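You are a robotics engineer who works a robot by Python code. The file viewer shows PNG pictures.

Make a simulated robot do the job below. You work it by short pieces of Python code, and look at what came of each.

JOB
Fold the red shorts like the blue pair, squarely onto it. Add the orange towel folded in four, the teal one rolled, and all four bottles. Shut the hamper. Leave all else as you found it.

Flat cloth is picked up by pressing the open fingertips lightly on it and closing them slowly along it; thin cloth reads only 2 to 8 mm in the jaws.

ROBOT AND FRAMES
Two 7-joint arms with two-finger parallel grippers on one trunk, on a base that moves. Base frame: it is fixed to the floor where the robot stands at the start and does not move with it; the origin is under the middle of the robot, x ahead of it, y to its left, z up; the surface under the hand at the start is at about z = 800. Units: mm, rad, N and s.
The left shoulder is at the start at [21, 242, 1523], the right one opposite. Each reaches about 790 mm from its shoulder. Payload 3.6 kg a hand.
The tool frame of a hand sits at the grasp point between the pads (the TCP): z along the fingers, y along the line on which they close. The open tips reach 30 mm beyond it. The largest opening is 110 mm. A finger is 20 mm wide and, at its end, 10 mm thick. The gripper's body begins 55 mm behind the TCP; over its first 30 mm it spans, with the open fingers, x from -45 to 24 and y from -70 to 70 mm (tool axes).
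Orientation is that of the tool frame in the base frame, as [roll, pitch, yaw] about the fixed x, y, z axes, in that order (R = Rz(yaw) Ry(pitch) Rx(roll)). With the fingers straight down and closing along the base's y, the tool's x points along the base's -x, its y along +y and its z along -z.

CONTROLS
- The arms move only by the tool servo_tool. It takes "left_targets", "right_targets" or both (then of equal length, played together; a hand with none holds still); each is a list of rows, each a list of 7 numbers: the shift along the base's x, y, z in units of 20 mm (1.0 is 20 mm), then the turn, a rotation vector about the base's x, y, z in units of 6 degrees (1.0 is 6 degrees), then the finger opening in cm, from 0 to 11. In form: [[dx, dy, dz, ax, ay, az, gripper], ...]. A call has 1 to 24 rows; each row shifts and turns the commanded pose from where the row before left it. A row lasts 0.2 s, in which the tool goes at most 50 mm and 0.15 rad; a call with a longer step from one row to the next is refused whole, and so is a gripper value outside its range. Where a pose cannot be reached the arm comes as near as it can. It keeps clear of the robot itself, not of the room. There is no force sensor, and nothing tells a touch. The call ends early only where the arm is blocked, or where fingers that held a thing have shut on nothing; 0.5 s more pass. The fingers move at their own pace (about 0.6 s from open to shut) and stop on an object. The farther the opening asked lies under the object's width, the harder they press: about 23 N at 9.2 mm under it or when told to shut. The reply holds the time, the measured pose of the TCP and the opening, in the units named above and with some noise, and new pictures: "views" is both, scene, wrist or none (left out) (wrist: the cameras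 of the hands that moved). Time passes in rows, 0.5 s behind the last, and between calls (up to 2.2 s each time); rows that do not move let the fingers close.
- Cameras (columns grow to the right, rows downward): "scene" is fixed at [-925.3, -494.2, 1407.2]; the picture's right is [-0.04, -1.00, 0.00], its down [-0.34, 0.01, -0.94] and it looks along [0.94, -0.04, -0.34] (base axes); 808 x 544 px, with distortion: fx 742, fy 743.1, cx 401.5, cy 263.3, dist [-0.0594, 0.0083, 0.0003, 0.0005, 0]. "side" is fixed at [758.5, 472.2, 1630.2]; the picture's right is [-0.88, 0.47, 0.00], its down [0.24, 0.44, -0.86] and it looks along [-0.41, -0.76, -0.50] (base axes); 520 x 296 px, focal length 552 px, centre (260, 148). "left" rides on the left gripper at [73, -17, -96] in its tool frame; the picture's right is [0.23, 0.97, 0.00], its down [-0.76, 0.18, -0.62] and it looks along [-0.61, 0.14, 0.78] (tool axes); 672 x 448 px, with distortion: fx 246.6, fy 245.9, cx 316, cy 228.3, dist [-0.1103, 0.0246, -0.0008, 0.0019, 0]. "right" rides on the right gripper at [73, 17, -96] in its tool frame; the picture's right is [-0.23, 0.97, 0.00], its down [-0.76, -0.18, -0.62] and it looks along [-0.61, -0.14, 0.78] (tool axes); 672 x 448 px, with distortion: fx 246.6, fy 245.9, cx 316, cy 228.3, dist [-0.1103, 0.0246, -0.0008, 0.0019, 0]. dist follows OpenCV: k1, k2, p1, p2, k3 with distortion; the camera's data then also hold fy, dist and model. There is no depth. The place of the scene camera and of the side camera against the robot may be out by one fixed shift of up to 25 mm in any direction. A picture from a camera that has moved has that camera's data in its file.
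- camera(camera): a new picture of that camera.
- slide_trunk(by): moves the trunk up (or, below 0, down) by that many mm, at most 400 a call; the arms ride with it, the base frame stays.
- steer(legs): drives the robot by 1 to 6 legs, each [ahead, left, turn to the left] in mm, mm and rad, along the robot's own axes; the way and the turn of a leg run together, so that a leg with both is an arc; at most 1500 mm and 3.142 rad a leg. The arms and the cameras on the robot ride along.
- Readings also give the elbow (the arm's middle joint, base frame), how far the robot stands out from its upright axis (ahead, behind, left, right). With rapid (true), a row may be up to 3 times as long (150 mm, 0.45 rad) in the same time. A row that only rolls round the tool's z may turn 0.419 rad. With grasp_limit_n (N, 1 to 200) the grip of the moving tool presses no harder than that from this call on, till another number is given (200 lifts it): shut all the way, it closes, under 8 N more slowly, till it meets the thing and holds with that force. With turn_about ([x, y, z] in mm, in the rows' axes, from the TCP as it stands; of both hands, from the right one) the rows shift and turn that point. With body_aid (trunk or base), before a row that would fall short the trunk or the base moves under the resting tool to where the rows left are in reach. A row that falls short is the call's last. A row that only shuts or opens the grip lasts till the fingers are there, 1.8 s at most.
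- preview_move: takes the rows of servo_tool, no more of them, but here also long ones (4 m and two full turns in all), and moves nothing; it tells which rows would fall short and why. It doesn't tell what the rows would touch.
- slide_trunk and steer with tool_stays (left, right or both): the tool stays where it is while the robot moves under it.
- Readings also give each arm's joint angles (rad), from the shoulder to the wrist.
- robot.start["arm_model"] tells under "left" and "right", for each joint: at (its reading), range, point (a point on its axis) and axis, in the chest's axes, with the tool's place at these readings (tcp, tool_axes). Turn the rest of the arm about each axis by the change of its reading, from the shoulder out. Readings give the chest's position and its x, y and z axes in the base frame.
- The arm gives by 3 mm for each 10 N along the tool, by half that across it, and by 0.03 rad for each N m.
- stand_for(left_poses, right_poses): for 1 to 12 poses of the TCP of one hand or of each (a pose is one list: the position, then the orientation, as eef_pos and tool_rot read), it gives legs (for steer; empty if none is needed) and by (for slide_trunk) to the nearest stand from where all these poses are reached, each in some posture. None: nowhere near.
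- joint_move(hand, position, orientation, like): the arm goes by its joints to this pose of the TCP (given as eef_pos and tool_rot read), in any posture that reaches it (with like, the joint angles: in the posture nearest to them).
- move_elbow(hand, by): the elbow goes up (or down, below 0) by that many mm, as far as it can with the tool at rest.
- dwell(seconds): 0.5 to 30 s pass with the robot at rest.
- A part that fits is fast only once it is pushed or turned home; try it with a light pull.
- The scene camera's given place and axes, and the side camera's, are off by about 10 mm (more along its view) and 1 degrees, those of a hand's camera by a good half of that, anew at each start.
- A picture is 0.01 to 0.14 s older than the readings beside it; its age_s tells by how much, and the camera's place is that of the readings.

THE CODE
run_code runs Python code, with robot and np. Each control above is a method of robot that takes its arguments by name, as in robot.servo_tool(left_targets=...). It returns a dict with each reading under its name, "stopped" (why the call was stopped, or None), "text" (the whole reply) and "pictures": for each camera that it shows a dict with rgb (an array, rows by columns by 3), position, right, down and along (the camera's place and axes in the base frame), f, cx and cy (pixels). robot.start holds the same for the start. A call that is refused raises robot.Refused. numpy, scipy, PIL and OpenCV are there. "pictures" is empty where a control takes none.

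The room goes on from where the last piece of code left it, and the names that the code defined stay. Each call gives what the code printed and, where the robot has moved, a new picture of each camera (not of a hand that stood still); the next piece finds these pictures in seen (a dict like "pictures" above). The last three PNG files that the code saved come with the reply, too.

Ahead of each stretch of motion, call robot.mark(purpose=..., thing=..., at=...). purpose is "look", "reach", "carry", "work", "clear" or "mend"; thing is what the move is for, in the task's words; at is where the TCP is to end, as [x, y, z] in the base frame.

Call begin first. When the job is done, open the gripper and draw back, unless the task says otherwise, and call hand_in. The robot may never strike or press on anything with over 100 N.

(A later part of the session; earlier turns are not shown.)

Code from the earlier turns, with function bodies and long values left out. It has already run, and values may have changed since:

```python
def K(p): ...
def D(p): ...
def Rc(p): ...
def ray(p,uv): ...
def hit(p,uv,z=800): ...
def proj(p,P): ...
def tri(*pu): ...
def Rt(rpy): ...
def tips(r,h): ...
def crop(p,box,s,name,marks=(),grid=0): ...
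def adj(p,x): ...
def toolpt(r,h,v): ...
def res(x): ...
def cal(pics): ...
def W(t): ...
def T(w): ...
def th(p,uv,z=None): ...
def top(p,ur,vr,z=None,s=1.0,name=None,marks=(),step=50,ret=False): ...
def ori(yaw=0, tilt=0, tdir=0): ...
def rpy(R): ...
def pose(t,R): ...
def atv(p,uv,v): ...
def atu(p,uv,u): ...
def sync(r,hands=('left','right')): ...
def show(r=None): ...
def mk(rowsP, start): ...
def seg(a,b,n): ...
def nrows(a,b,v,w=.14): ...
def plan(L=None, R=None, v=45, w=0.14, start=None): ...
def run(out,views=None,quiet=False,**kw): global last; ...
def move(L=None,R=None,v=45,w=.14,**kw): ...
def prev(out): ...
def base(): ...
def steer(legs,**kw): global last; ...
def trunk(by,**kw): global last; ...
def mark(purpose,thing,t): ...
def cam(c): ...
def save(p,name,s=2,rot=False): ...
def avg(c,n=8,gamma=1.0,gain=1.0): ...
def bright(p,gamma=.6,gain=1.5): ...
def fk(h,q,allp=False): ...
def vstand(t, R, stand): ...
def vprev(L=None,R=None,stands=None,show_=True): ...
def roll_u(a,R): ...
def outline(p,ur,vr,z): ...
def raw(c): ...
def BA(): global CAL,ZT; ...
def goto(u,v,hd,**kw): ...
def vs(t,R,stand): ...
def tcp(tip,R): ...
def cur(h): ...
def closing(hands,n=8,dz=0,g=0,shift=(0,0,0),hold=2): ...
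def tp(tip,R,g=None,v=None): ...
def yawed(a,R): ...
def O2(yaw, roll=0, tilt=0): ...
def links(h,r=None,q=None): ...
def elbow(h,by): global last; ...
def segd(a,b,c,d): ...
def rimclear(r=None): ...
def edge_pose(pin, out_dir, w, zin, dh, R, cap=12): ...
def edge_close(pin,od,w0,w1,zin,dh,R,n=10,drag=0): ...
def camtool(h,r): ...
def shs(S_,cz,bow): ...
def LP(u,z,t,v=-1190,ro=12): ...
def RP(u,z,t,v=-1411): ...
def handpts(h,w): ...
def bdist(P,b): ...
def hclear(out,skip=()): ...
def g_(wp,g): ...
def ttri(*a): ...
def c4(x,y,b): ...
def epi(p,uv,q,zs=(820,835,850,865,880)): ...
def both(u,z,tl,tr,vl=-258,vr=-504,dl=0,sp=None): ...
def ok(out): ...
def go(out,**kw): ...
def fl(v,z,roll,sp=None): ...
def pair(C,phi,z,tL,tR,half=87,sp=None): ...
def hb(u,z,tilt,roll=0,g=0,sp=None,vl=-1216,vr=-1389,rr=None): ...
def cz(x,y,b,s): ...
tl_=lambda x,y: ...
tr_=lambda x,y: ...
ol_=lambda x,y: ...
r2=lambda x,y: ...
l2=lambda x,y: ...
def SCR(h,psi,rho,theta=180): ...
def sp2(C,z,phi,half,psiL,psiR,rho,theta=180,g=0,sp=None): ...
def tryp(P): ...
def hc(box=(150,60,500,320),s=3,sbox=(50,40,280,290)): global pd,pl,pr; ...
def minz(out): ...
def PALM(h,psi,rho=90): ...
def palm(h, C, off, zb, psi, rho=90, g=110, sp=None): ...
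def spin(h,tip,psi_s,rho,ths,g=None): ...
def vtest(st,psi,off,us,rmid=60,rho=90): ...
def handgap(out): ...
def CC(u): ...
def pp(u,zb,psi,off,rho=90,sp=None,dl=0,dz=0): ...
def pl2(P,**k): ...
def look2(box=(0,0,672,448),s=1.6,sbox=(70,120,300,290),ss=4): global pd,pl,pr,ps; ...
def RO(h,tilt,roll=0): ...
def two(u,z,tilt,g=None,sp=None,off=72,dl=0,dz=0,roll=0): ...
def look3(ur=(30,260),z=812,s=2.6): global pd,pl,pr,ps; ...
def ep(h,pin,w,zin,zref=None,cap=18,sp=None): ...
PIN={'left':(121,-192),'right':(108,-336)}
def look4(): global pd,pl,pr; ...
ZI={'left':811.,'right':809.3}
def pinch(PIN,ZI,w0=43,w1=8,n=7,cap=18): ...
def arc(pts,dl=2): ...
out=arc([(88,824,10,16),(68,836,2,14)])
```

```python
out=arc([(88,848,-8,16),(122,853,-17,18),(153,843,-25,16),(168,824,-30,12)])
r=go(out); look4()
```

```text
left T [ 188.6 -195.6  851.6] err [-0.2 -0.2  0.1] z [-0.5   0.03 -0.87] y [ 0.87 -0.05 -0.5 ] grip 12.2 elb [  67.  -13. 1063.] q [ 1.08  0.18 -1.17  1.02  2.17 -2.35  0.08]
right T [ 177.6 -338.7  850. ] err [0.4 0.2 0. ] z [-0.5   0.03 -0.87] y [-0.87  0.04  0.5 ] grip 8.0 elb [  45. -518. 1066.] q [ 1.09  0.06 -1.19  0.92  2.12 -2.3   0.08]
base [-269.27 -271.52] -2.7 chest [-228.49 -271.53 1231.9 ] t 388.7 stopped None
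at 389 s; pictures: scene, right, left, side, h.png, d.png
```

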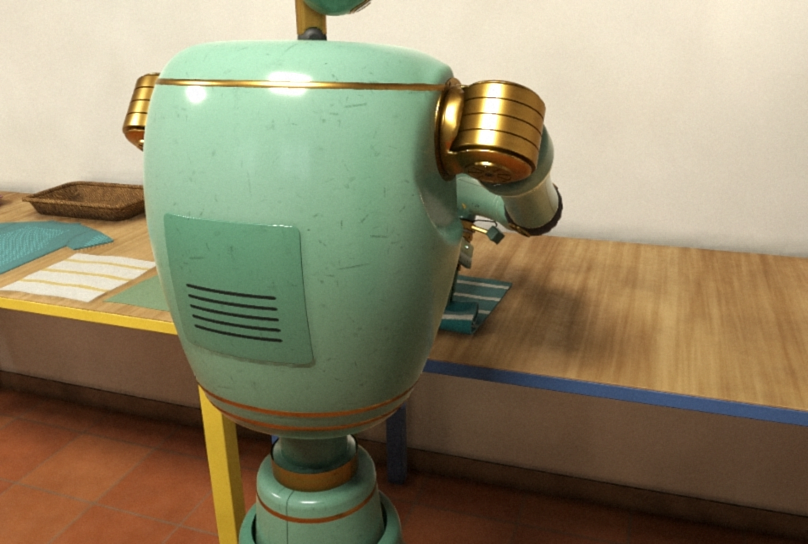

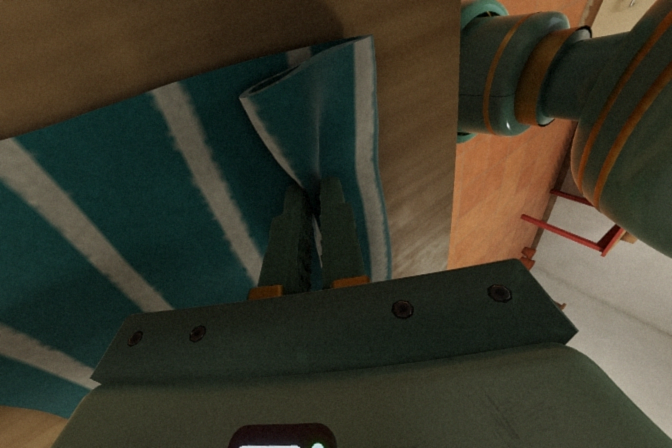

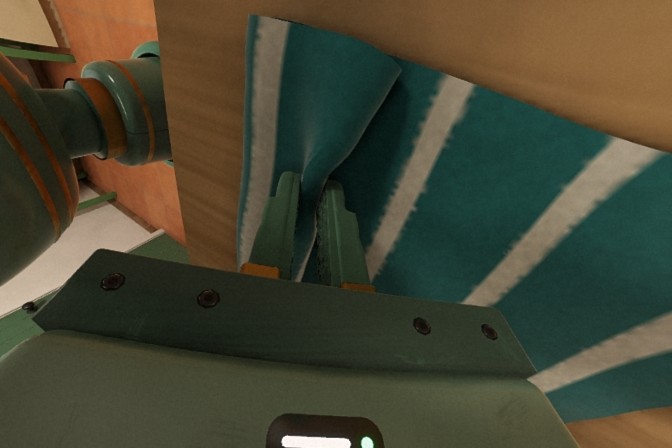

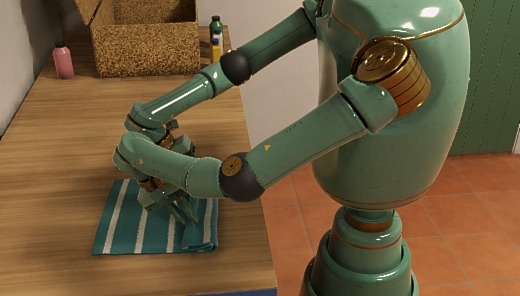

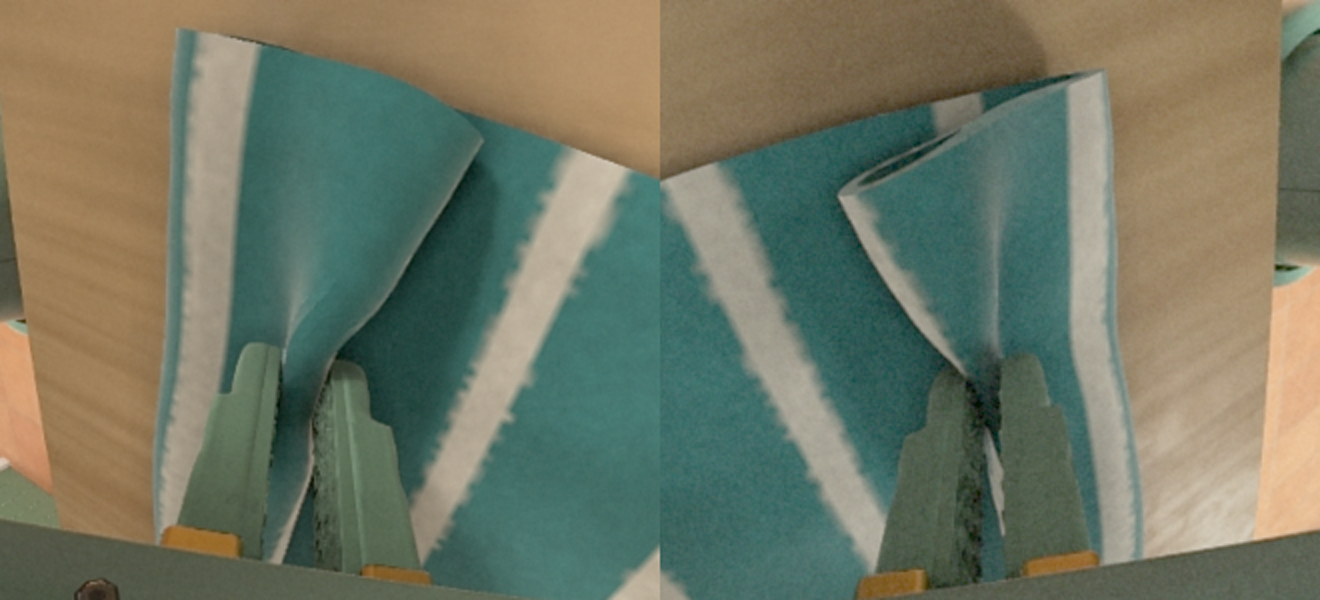

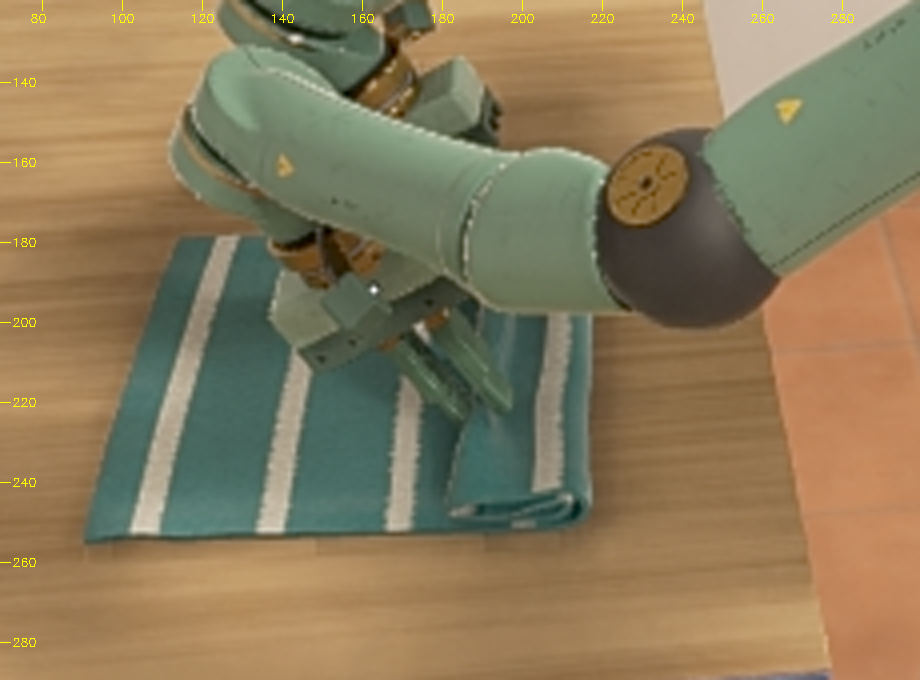

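```python
out=arc([(158,819,-35,8),(145,817,-40,8)])
minz(out); r=go(out); look4()
```

```text
left [815, 812, 810, 809]
right [813, 810, 809, 808]
left T [ 170.1 -194.5  842.6] err [ 0.1 -0.1  1.1] z [-0.64  0.03 -0.77] y [ 0.76 -0.04 -0.64] grip 5.7 elb [  68.  -33. 1064.] q [ 1.09  0.12 -1.23  0.84  2.36 -2.46  0.09]
right T [ 159.8 -337.3  841.8] err [1.3 0.7 1.8] z [-0.64  0.03 -0.77] y [-0.77  0.04  0.64] grip 7.8 elb [  47. -494. 1068.] q [ 1.1  -0.02 -1.21  0.71  2.3  -2.42  0.08]
base [-269.18 -271.48] -2.7 chest [-228.44 -271.4  1231.9 ] t 390.1 stopped None
at 390 s; pictures: scene, right, left, side, h.png, d.png
```

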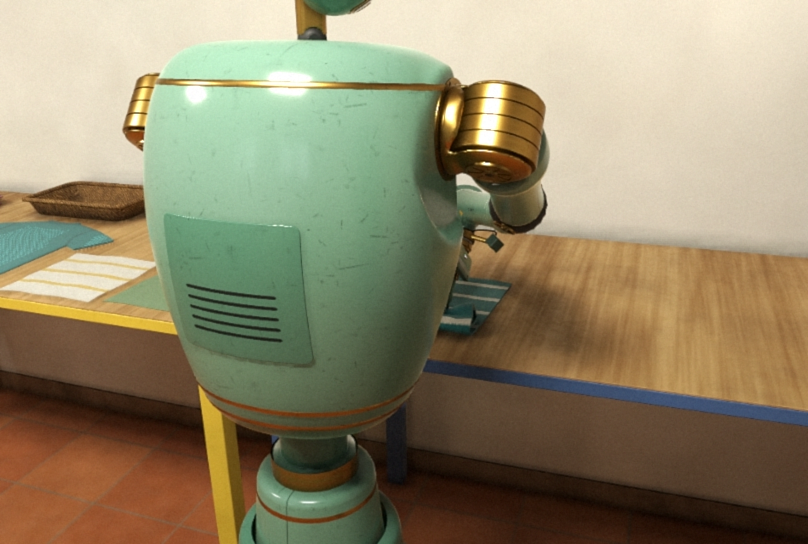

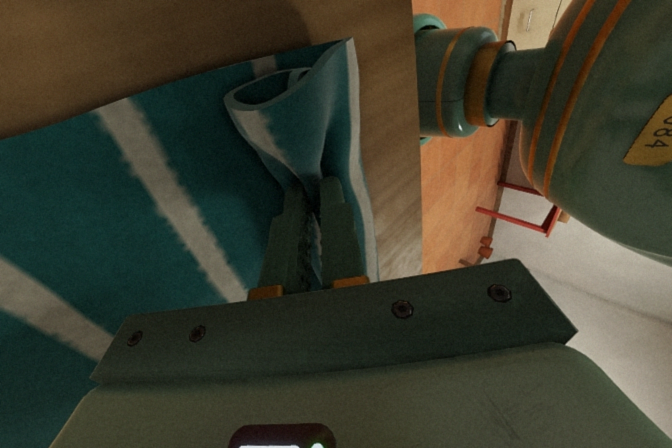

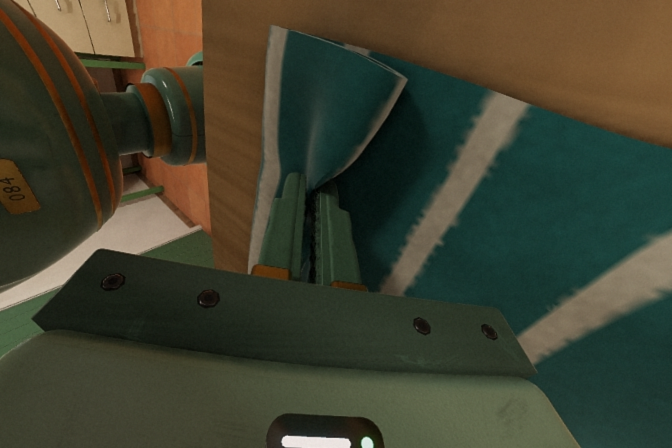

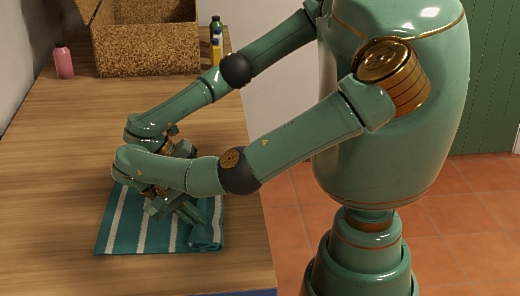

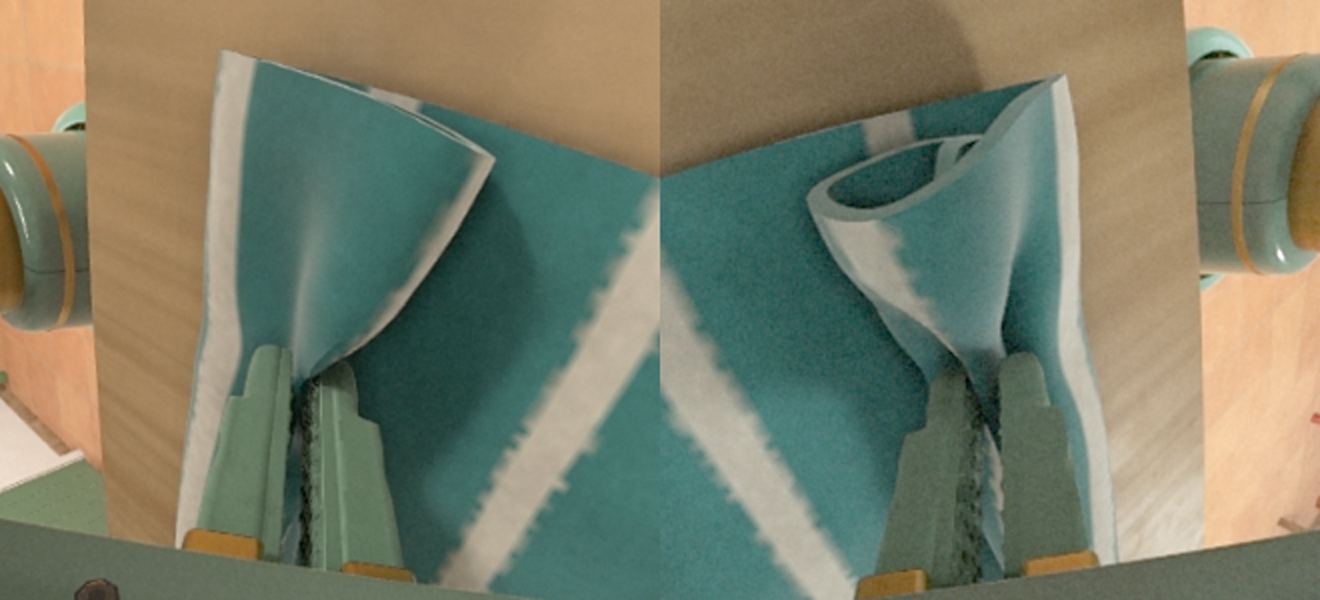

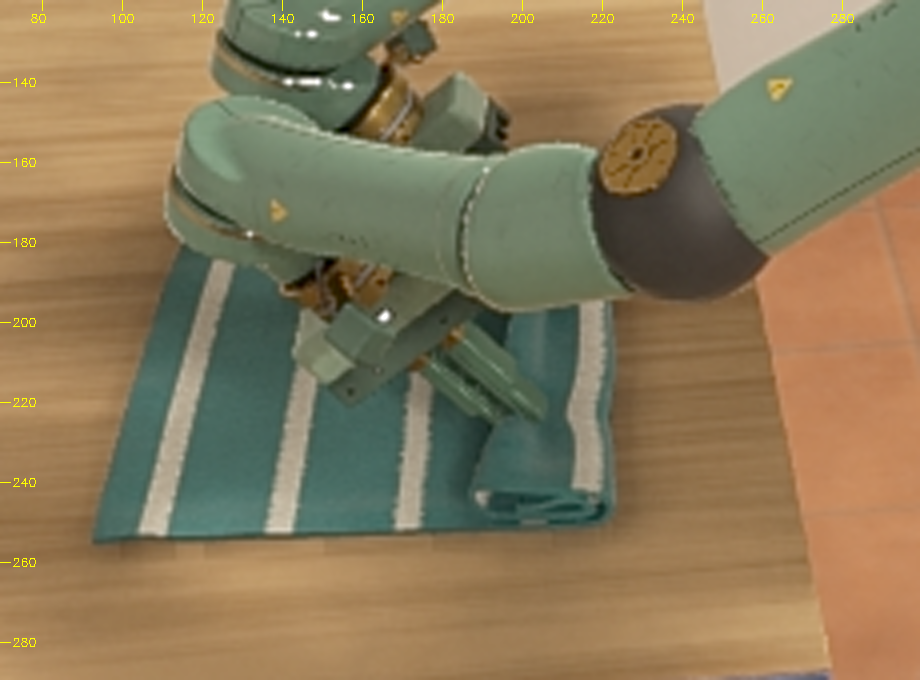

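```python
def rel(un,zn,zf,ws,dl=2):
    P=[]
    for w in ws:
        t=-np.degrees(np.arcsin(min(.66,(zn-zf)/w))); a=np.radians(t)
        P.append(two(un+w/2*np.cos(a),zn+w/2*np.sin(a),t,w,dl=dl))
    return P
P=rel(142,821,813,[14,20,28,38])+[two(155,850,0,44,22),two(118,866,14,46,25)]
out=pl2(P,v=20,w=.14); minz(out); print(len(out['left']))
mark('reach','teal towel',(112,-264,895))
r=go(out); look3(ur=(50,280),z=815)
```

```text
left [808, 809, 810, 811, 812, 831, 851, 855, 859]
right [807, 807, 808, 810, 810, 830, 849, 853, 858]
9
left T [ 113.5 -191.8  897.1] err [-1.  -0.3  0.5] z [ 0.25 -0.01 -0.97] y [ 0.97 -0.05  0.25] grip 46.7 elb [   6.   89. 1026.] q [ 0.84  0.51 -1.21  2.13  1.43 -2.22  0.54]
right T [ 107.  -335.2  895.4] err [0.  0.1 0.3] z [ 0.24 -0.02 -0.97] y [-0.97  0.05 -0.24] grip 45.4 elb [   4. -612. 1036.] q [ 0.95  0.37 -1.34  2.02  1.46 -2.2   0.66]
base [-269.27 -271.52] -2.7 chest [-229.4  -271.67 1233.1 ] t 392.7 stopped None
at 393 s; pictures: scene, right, left, side, h.png, d.png
```

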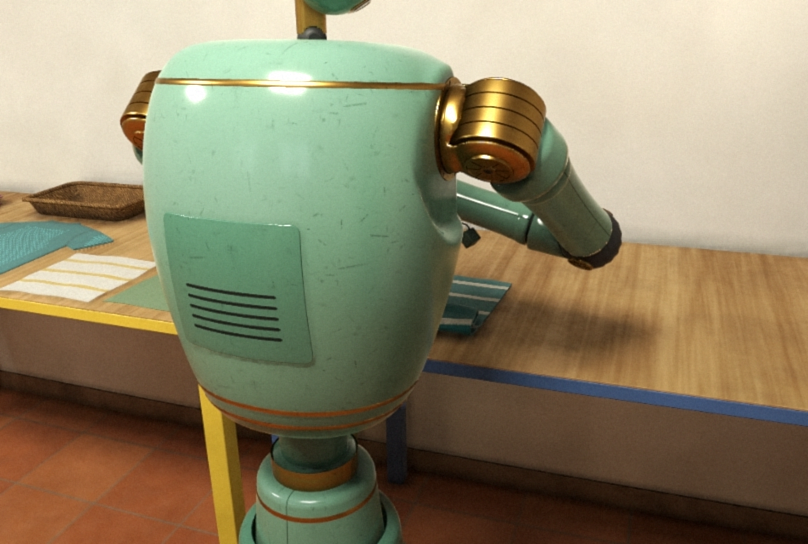

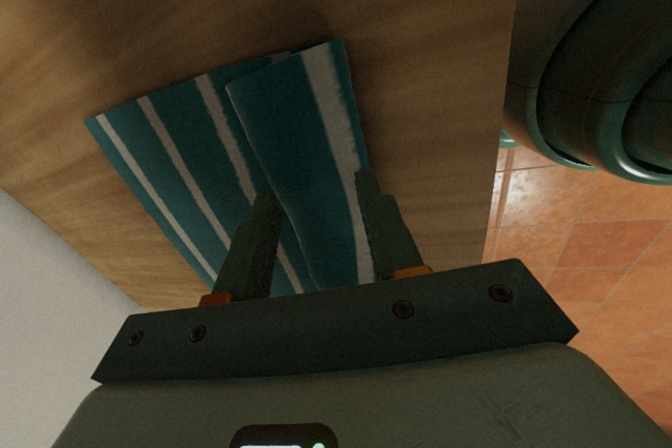

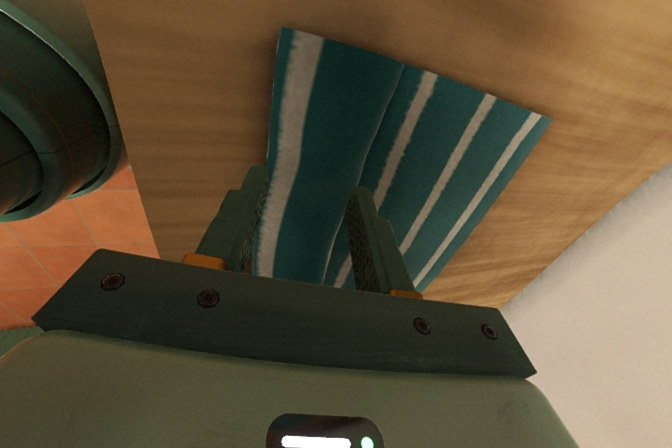

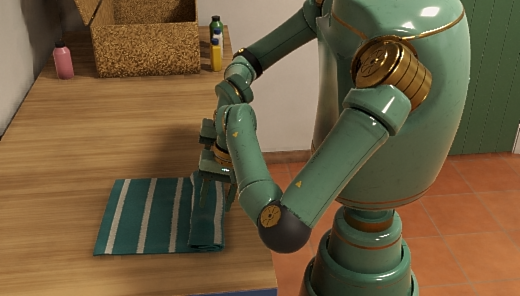

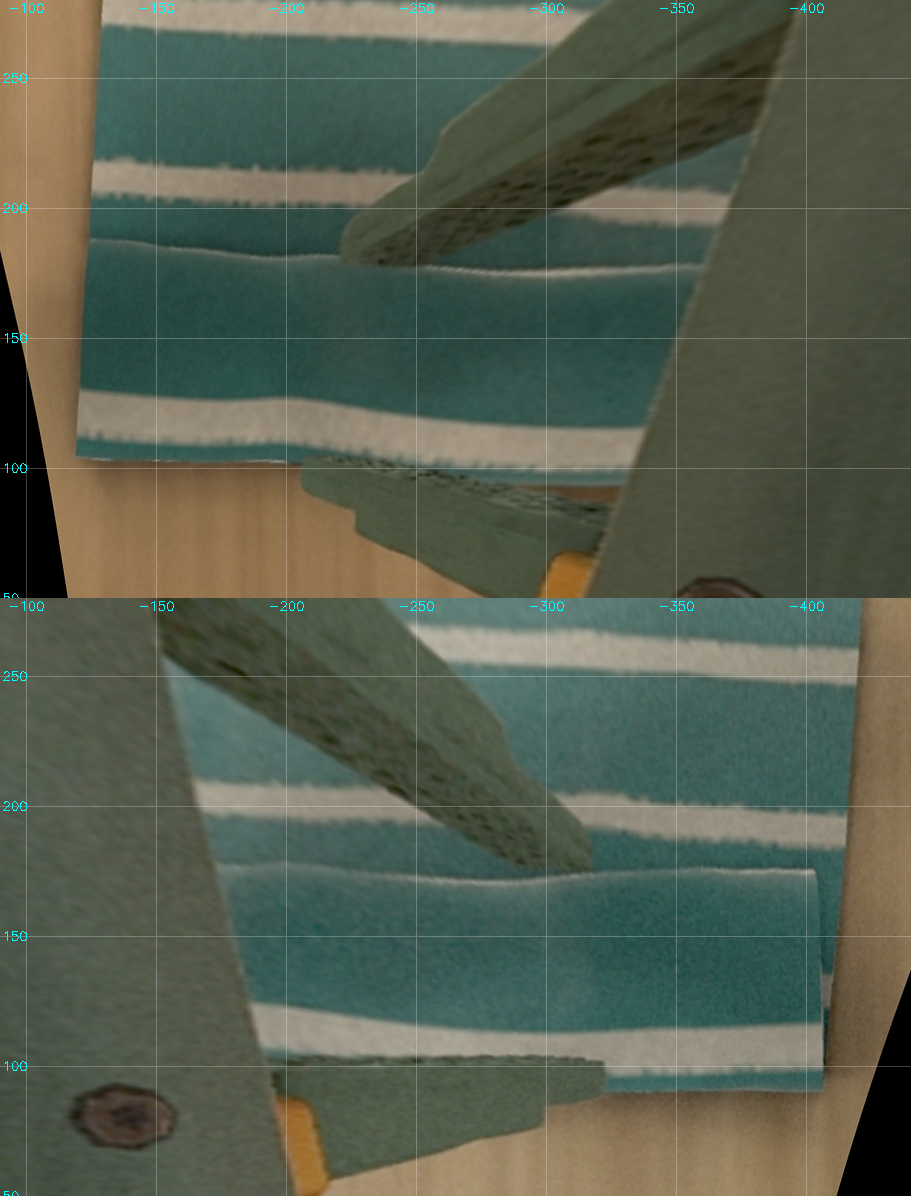

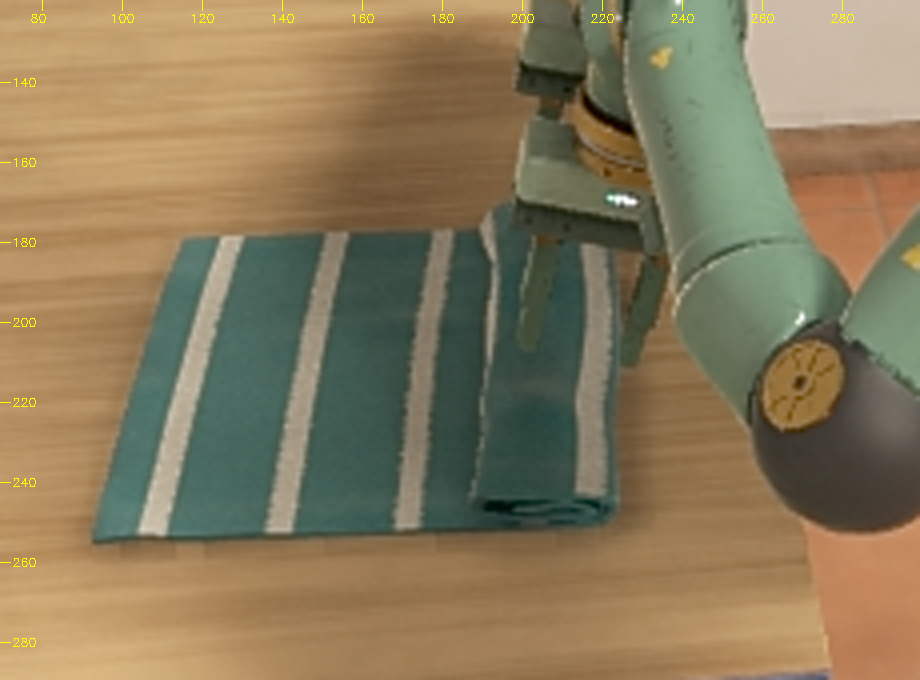

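```python
PIN={'left':(134,-193),'right':(123,-337)}; ZI={'left':814.5,'right':813.}
out=plan(**{k:[ep(h,PIN[h],45,ZI[h]+22,ZI[h],cap=16),ep(h,PIN[h],45,ZI[h],sp=8,cap=16)] for k,h in(('L','left'),('R','right'))},v=25)
minz(out); mark('reach','teal towel',(105,-264,838))
r=go(out); look4()
```

```text
left [841, 822, 815, 808, 800]
right [839, 821, 813, 806, 799]
left T [ 104.1 -191.8  839. ] err [-0.6 -0.3  1.1] z [ 0.25 -0.01 -0.97] y [ 0.97 -0.06  0.25] grip 44.1 elb [ -20.   89. 1003.] q [ 0.72  0.51 -1.25  2.04  1.17 -2.02  0.39]
right T [  94.1 -335.6  838.2] err [ 0.4 -0.2  1.8] z [ 0.26 -0.01 -0.97] y [-0.97  0.06 -0.26] grip 45.8 elb [ -23. -614. 1010.] q [ 0.83  0.38 -1.39  1.96  1.2  -2.03  0.54]
base [-269.27 -271.52] -2.7 chest [-229.27 -271.73 1233.1 ] t 394.2 stopped None
at 394 s; pictures: scene, right, left, side, h.png, d.png
```

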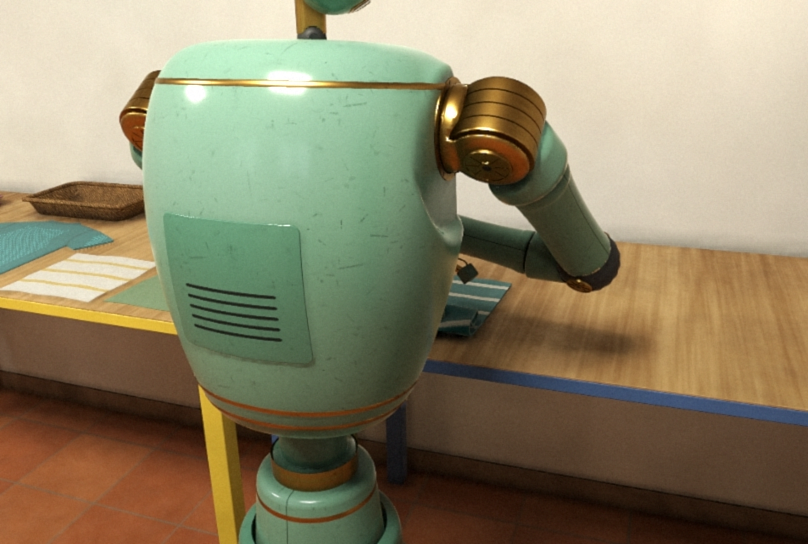

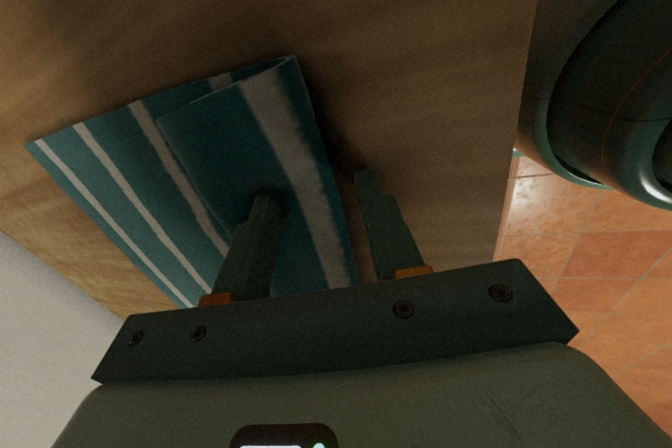

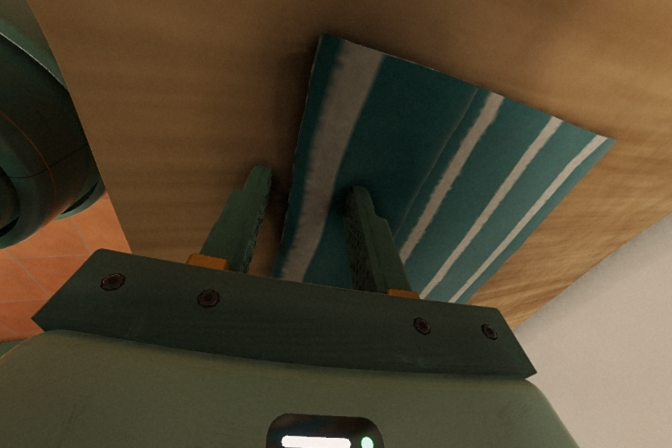

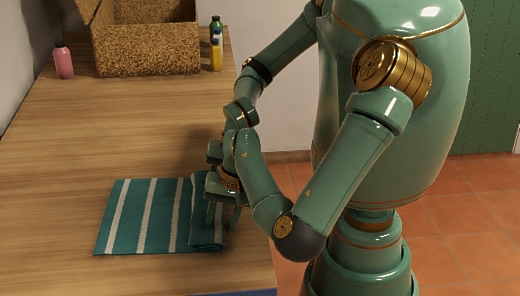

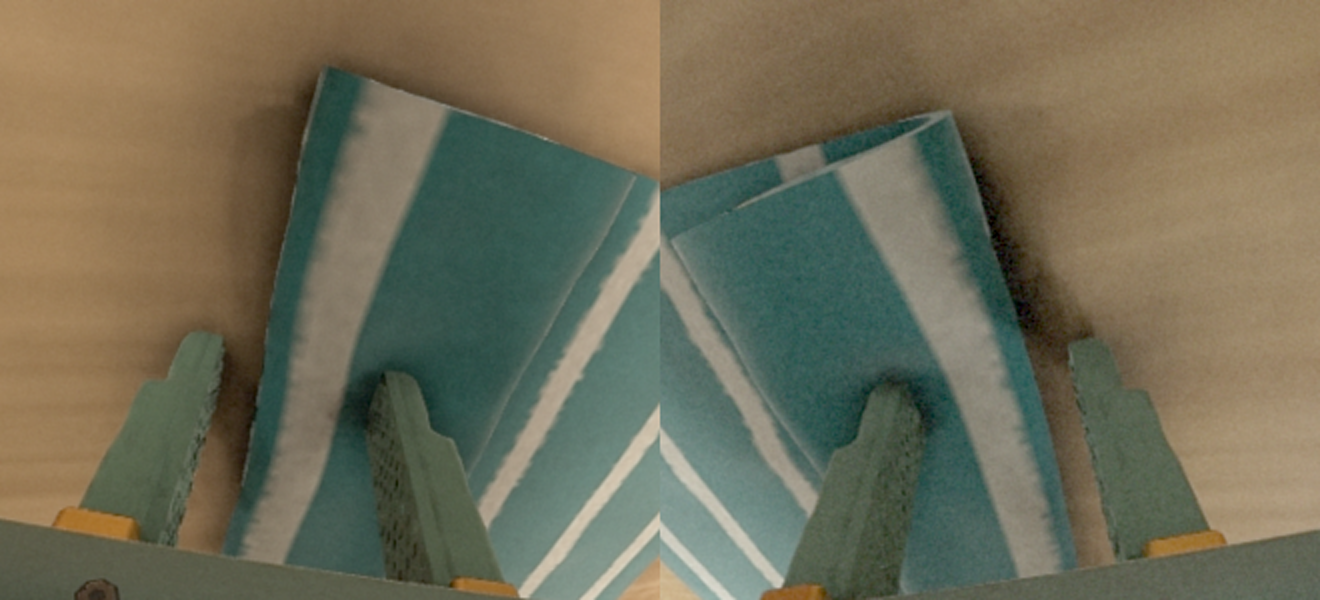

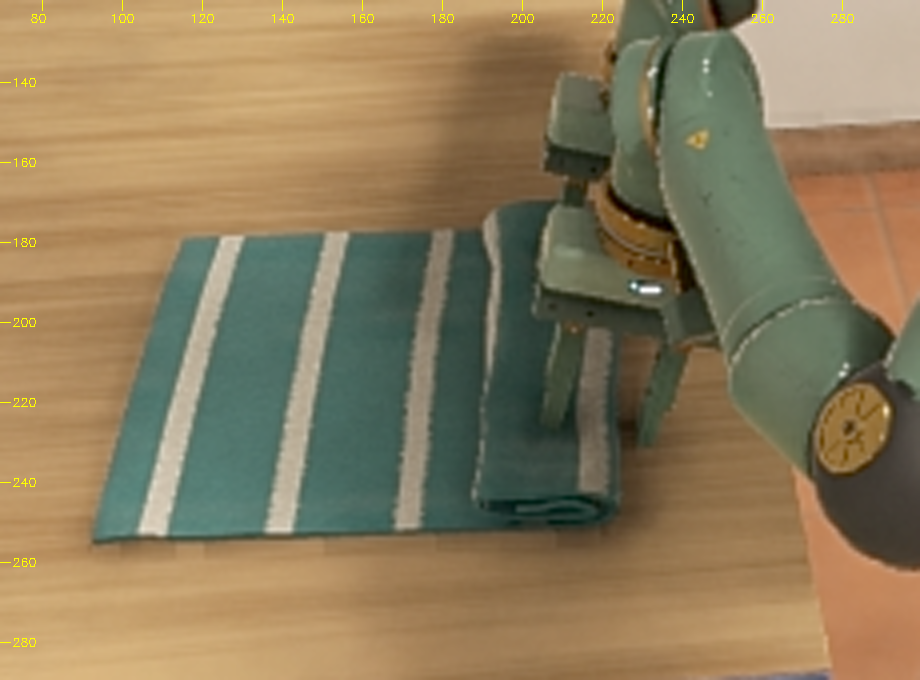

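```python
ZI={'left':815.,'right':814.}
out=pinch(PIN,ZI,45,16,6,16); out={h:o[1:] for h,o in out.items()}
mark('work','teal towel',(170,-266,855))
r=go(out)
gl,gr=r['left_grip_width'],r['right_grip_width']
if min(gl,gr)>6:
    out=arc([(96,828,10,18),(70,840,2,16),(88,853,-8,16),(122,859,-17,18),(152,849,-25,16),(168,831,-30,12)],dl=2); minz(out)
    r=go(out)
look4()
```

```text
left T [ 117.4 -192.8  843. ] err [-0.6 -0.7  1.4] z [ 0.28 -0.01 -0.96] y [ 0.96 -0.06  0.28] grip 10.4 elb [ -15.   87. 1006.] q [ 0.74  0.5  -1.24  2.02  1.16 -2.01  0.37]
right T [ 107.5 -335.9  840.8] err [0.4 0.3 0.2] z [ 0.27 -0.01 -0.96] y [-0.96  0.05 -0.27] grip 5.3 elb [ -19. -614. 1013.] q [ 0.85  0.38 -1.38  1.93  1.19 -2.    0.5 ]
base [-269.31 -271.42] -2.7 chest [-229.44 -271.58 1233.1 ] t 397.5 stopped None
at 397 s; pictures: scene, right, left, side, h.png, d.png
```

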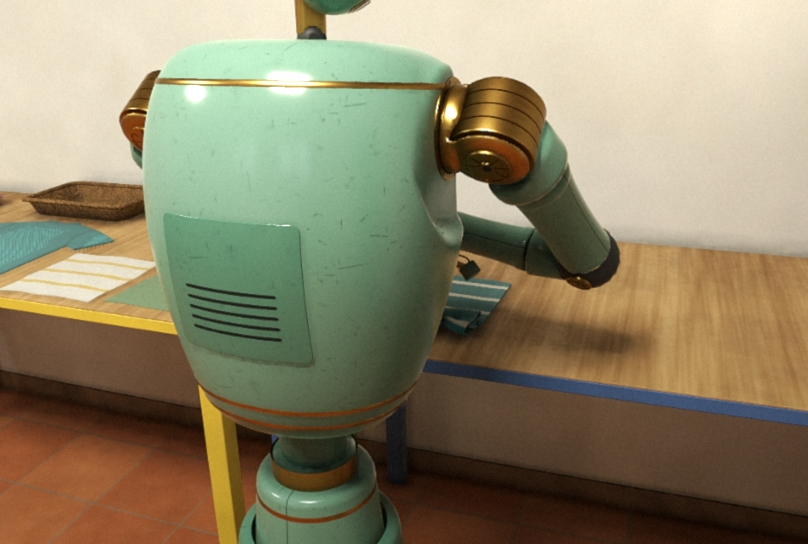

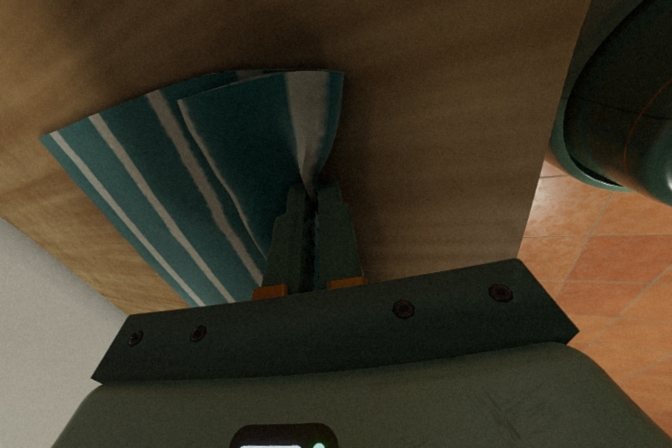

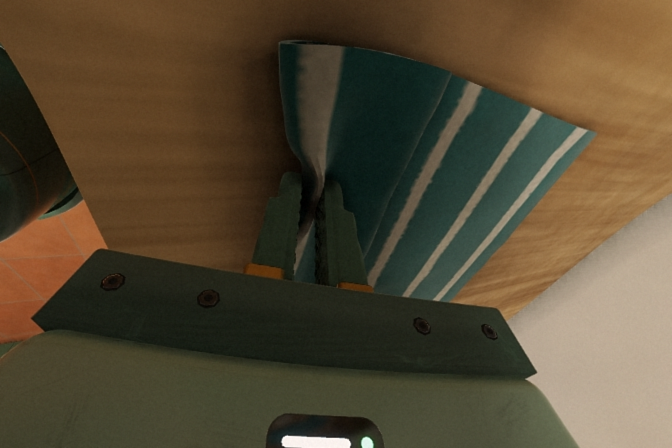

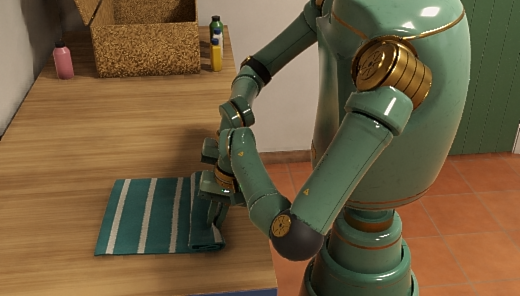

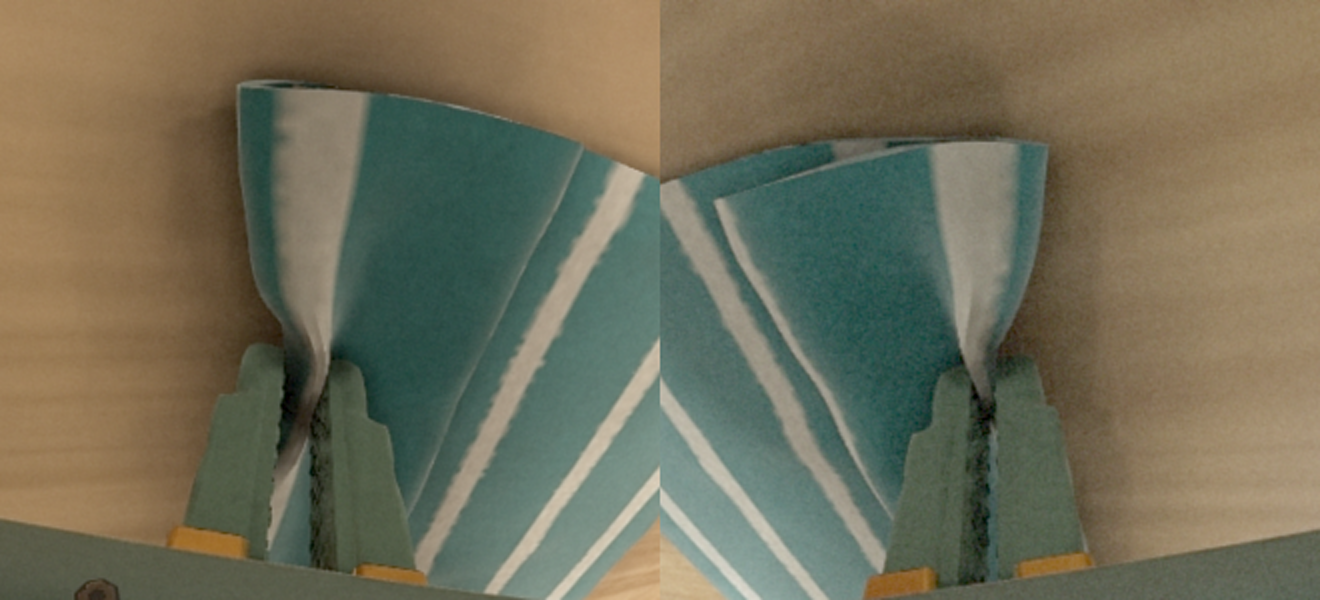

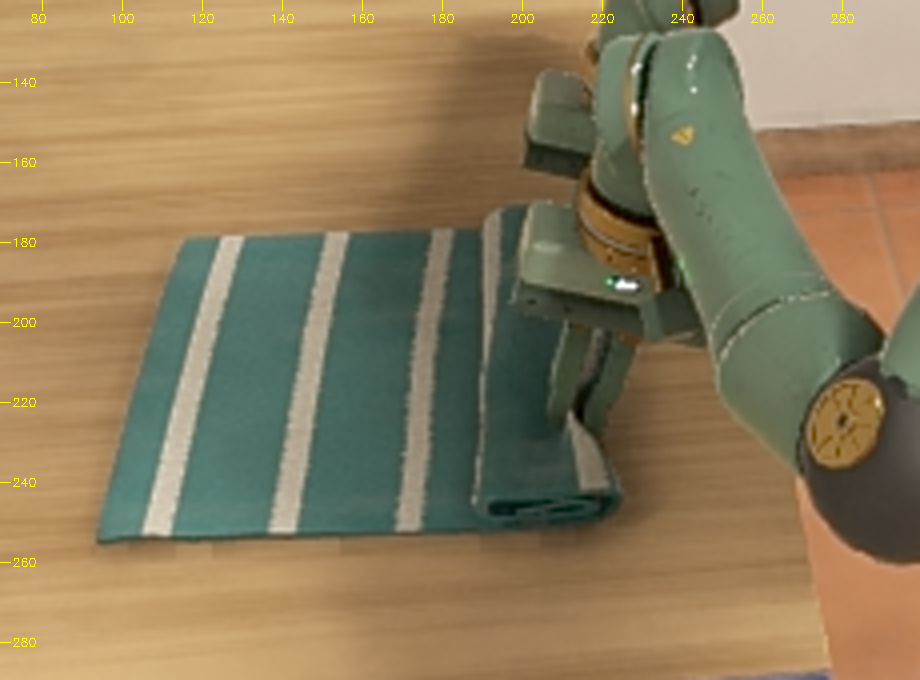

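```python
out=arc([(96,828,10,18),(70,840,2,16),(88,853,-8,16),(122,858,-17,18)],dl=2); minz(out)
r=go(out); look4()
```

```text
left [817, 827, 833, 841, 847, 852, 853, 854, 855]
right [816, 825, 832, 839, 845, 851, 851, 852, 853]
left T [ 136.3 -193.3  888.9] err [-0.2 -0.7  0.7] z [-0.29  0.02 -0.96] y [ 0.96 -0.05 -0.29] grip 6.1 elb [  47.   54. 1056.] q [ 1.01  0.4  -1.19  1.64  2.07 -2.29  0.39]
right T [ 125.6 -336.3  888. ] err [ 0.6 -0.1  1.3] z [-0.29  0.01 -0.96] y [-0.96  0.05  0.29] grip 5.1 elb [  30. -587. 1059.] q [ 1.06  0.28 -1.25  1.57  2.04 -2.23  0.43]
base [-269.31 -271.42] -2.7 chest [-228.83 -271.77 1233.2 ] t 399.7 stopped None
at 400 s; pictures: scene, right, left, side, h.png, d.png
```

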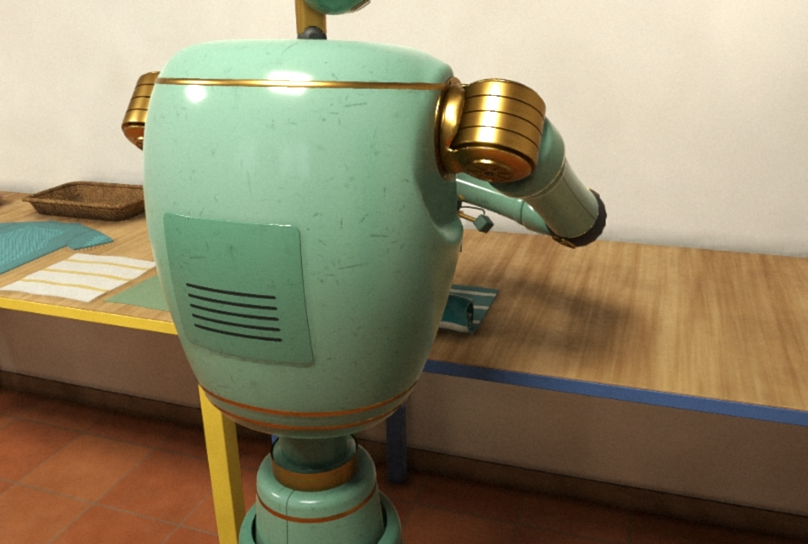

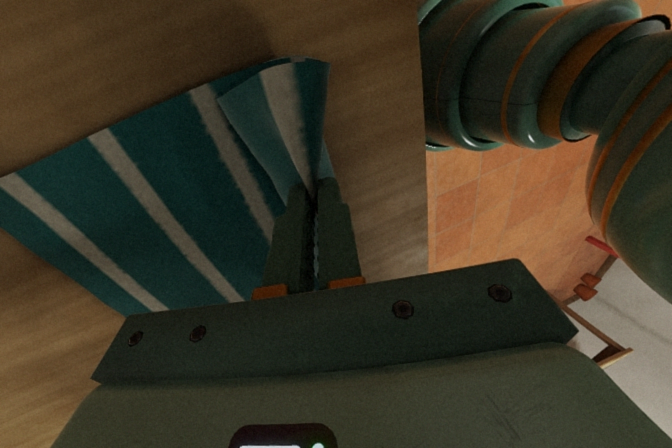

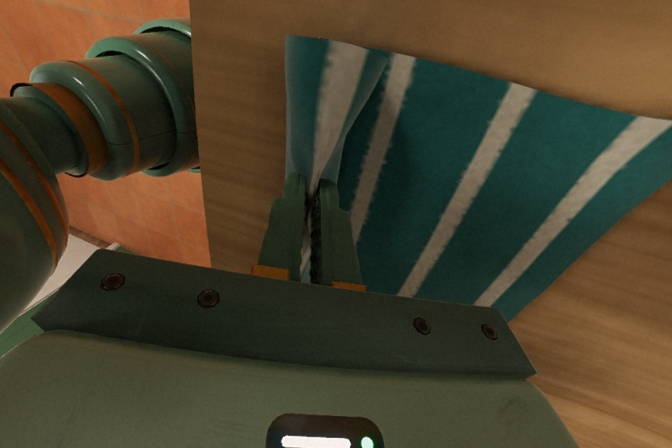

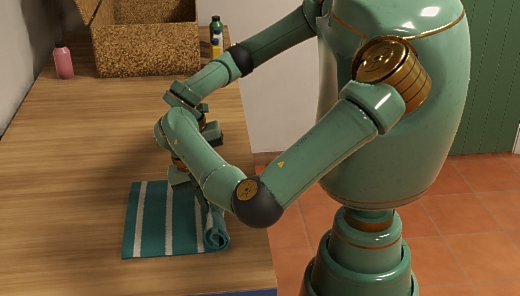

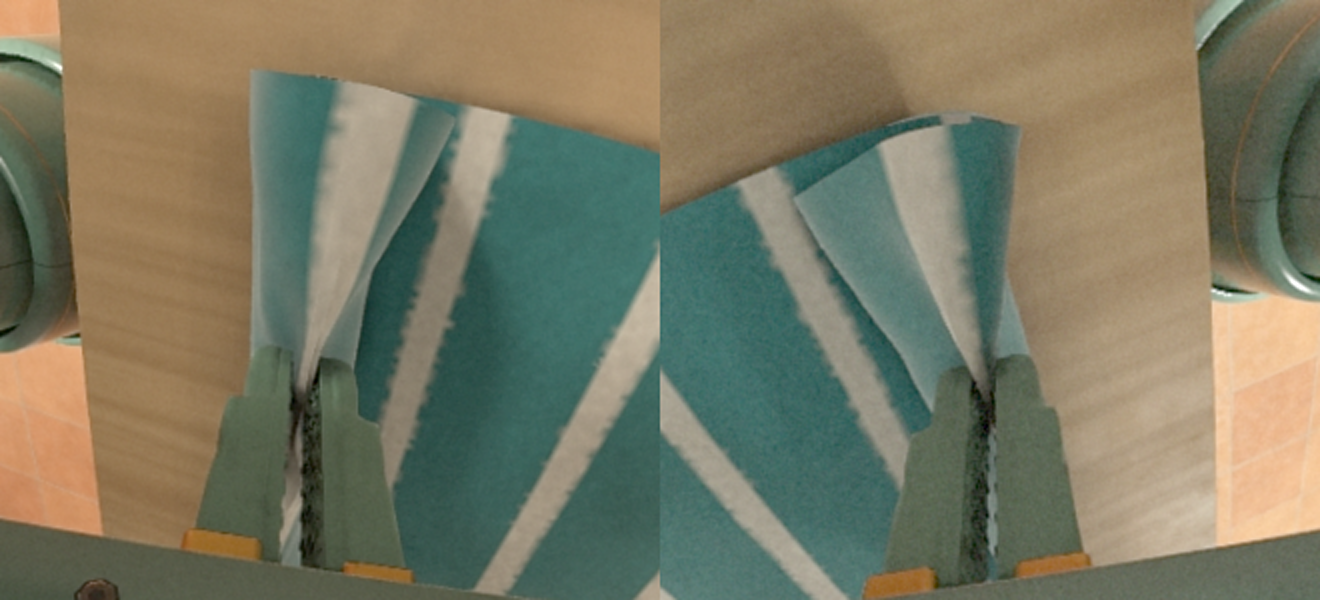

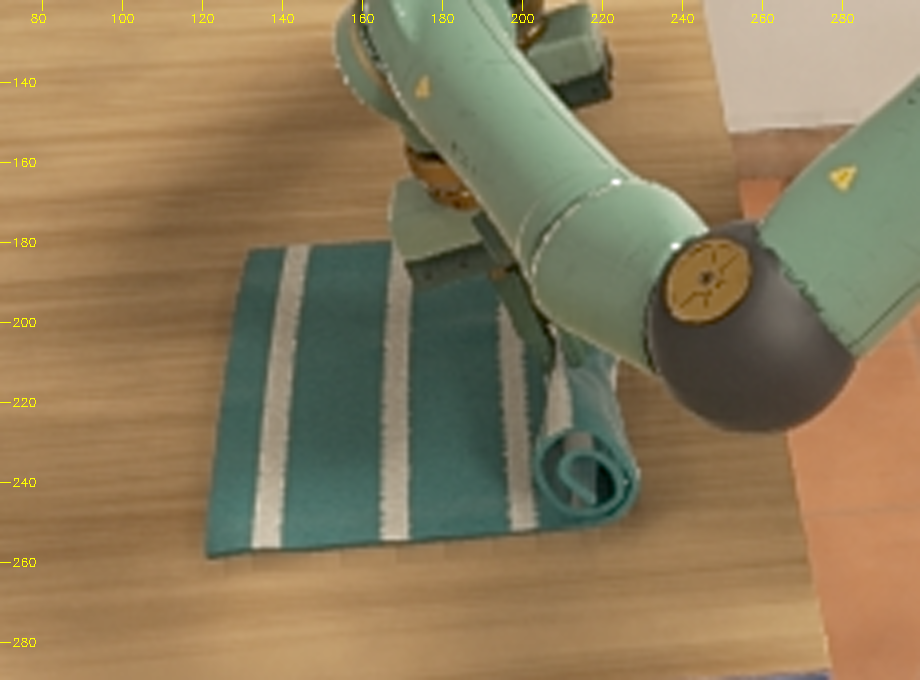

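```python
out=arc([(155,853,-22,17),(180,841,-24,15),(191,827,-25,10)],dl=1); minz(out)
r=go(out); look4()
```

```text
left [853, 851, 849, 843, 836, 829, 822]
right [851, 849, 847, 841, 835, 828, 821]
left T [ 208.5 -197.1  856. ] err [ 0.  -0.7  0.3] z [-0.42  0.02 -0.9 ] y [ 0.9  -0.05 -0.43] grip 6.3 elb [  68.  -18. 1066.] q [ 1.08  0.17 -1.12  1.    2.05 -2.32  0.03]
right T [ 199.2 -340.   854.4] err [0.3 0.1 0.2] z [-0.42  0.02 -0.91] y [-0.91  0.05  0.42] grip 5.1 elb [  49. -515. 1072.] q [ 1.11  0.05 -1.17  0.91  2.01 -2.24  0.02]
base [-269.31 -271.42] -2.7 chest [-229.16 -271.47 1233.2 ] t 401.8 stopped None
at 402 s; pictures: scene, right, left, side, h.png, d.png
```

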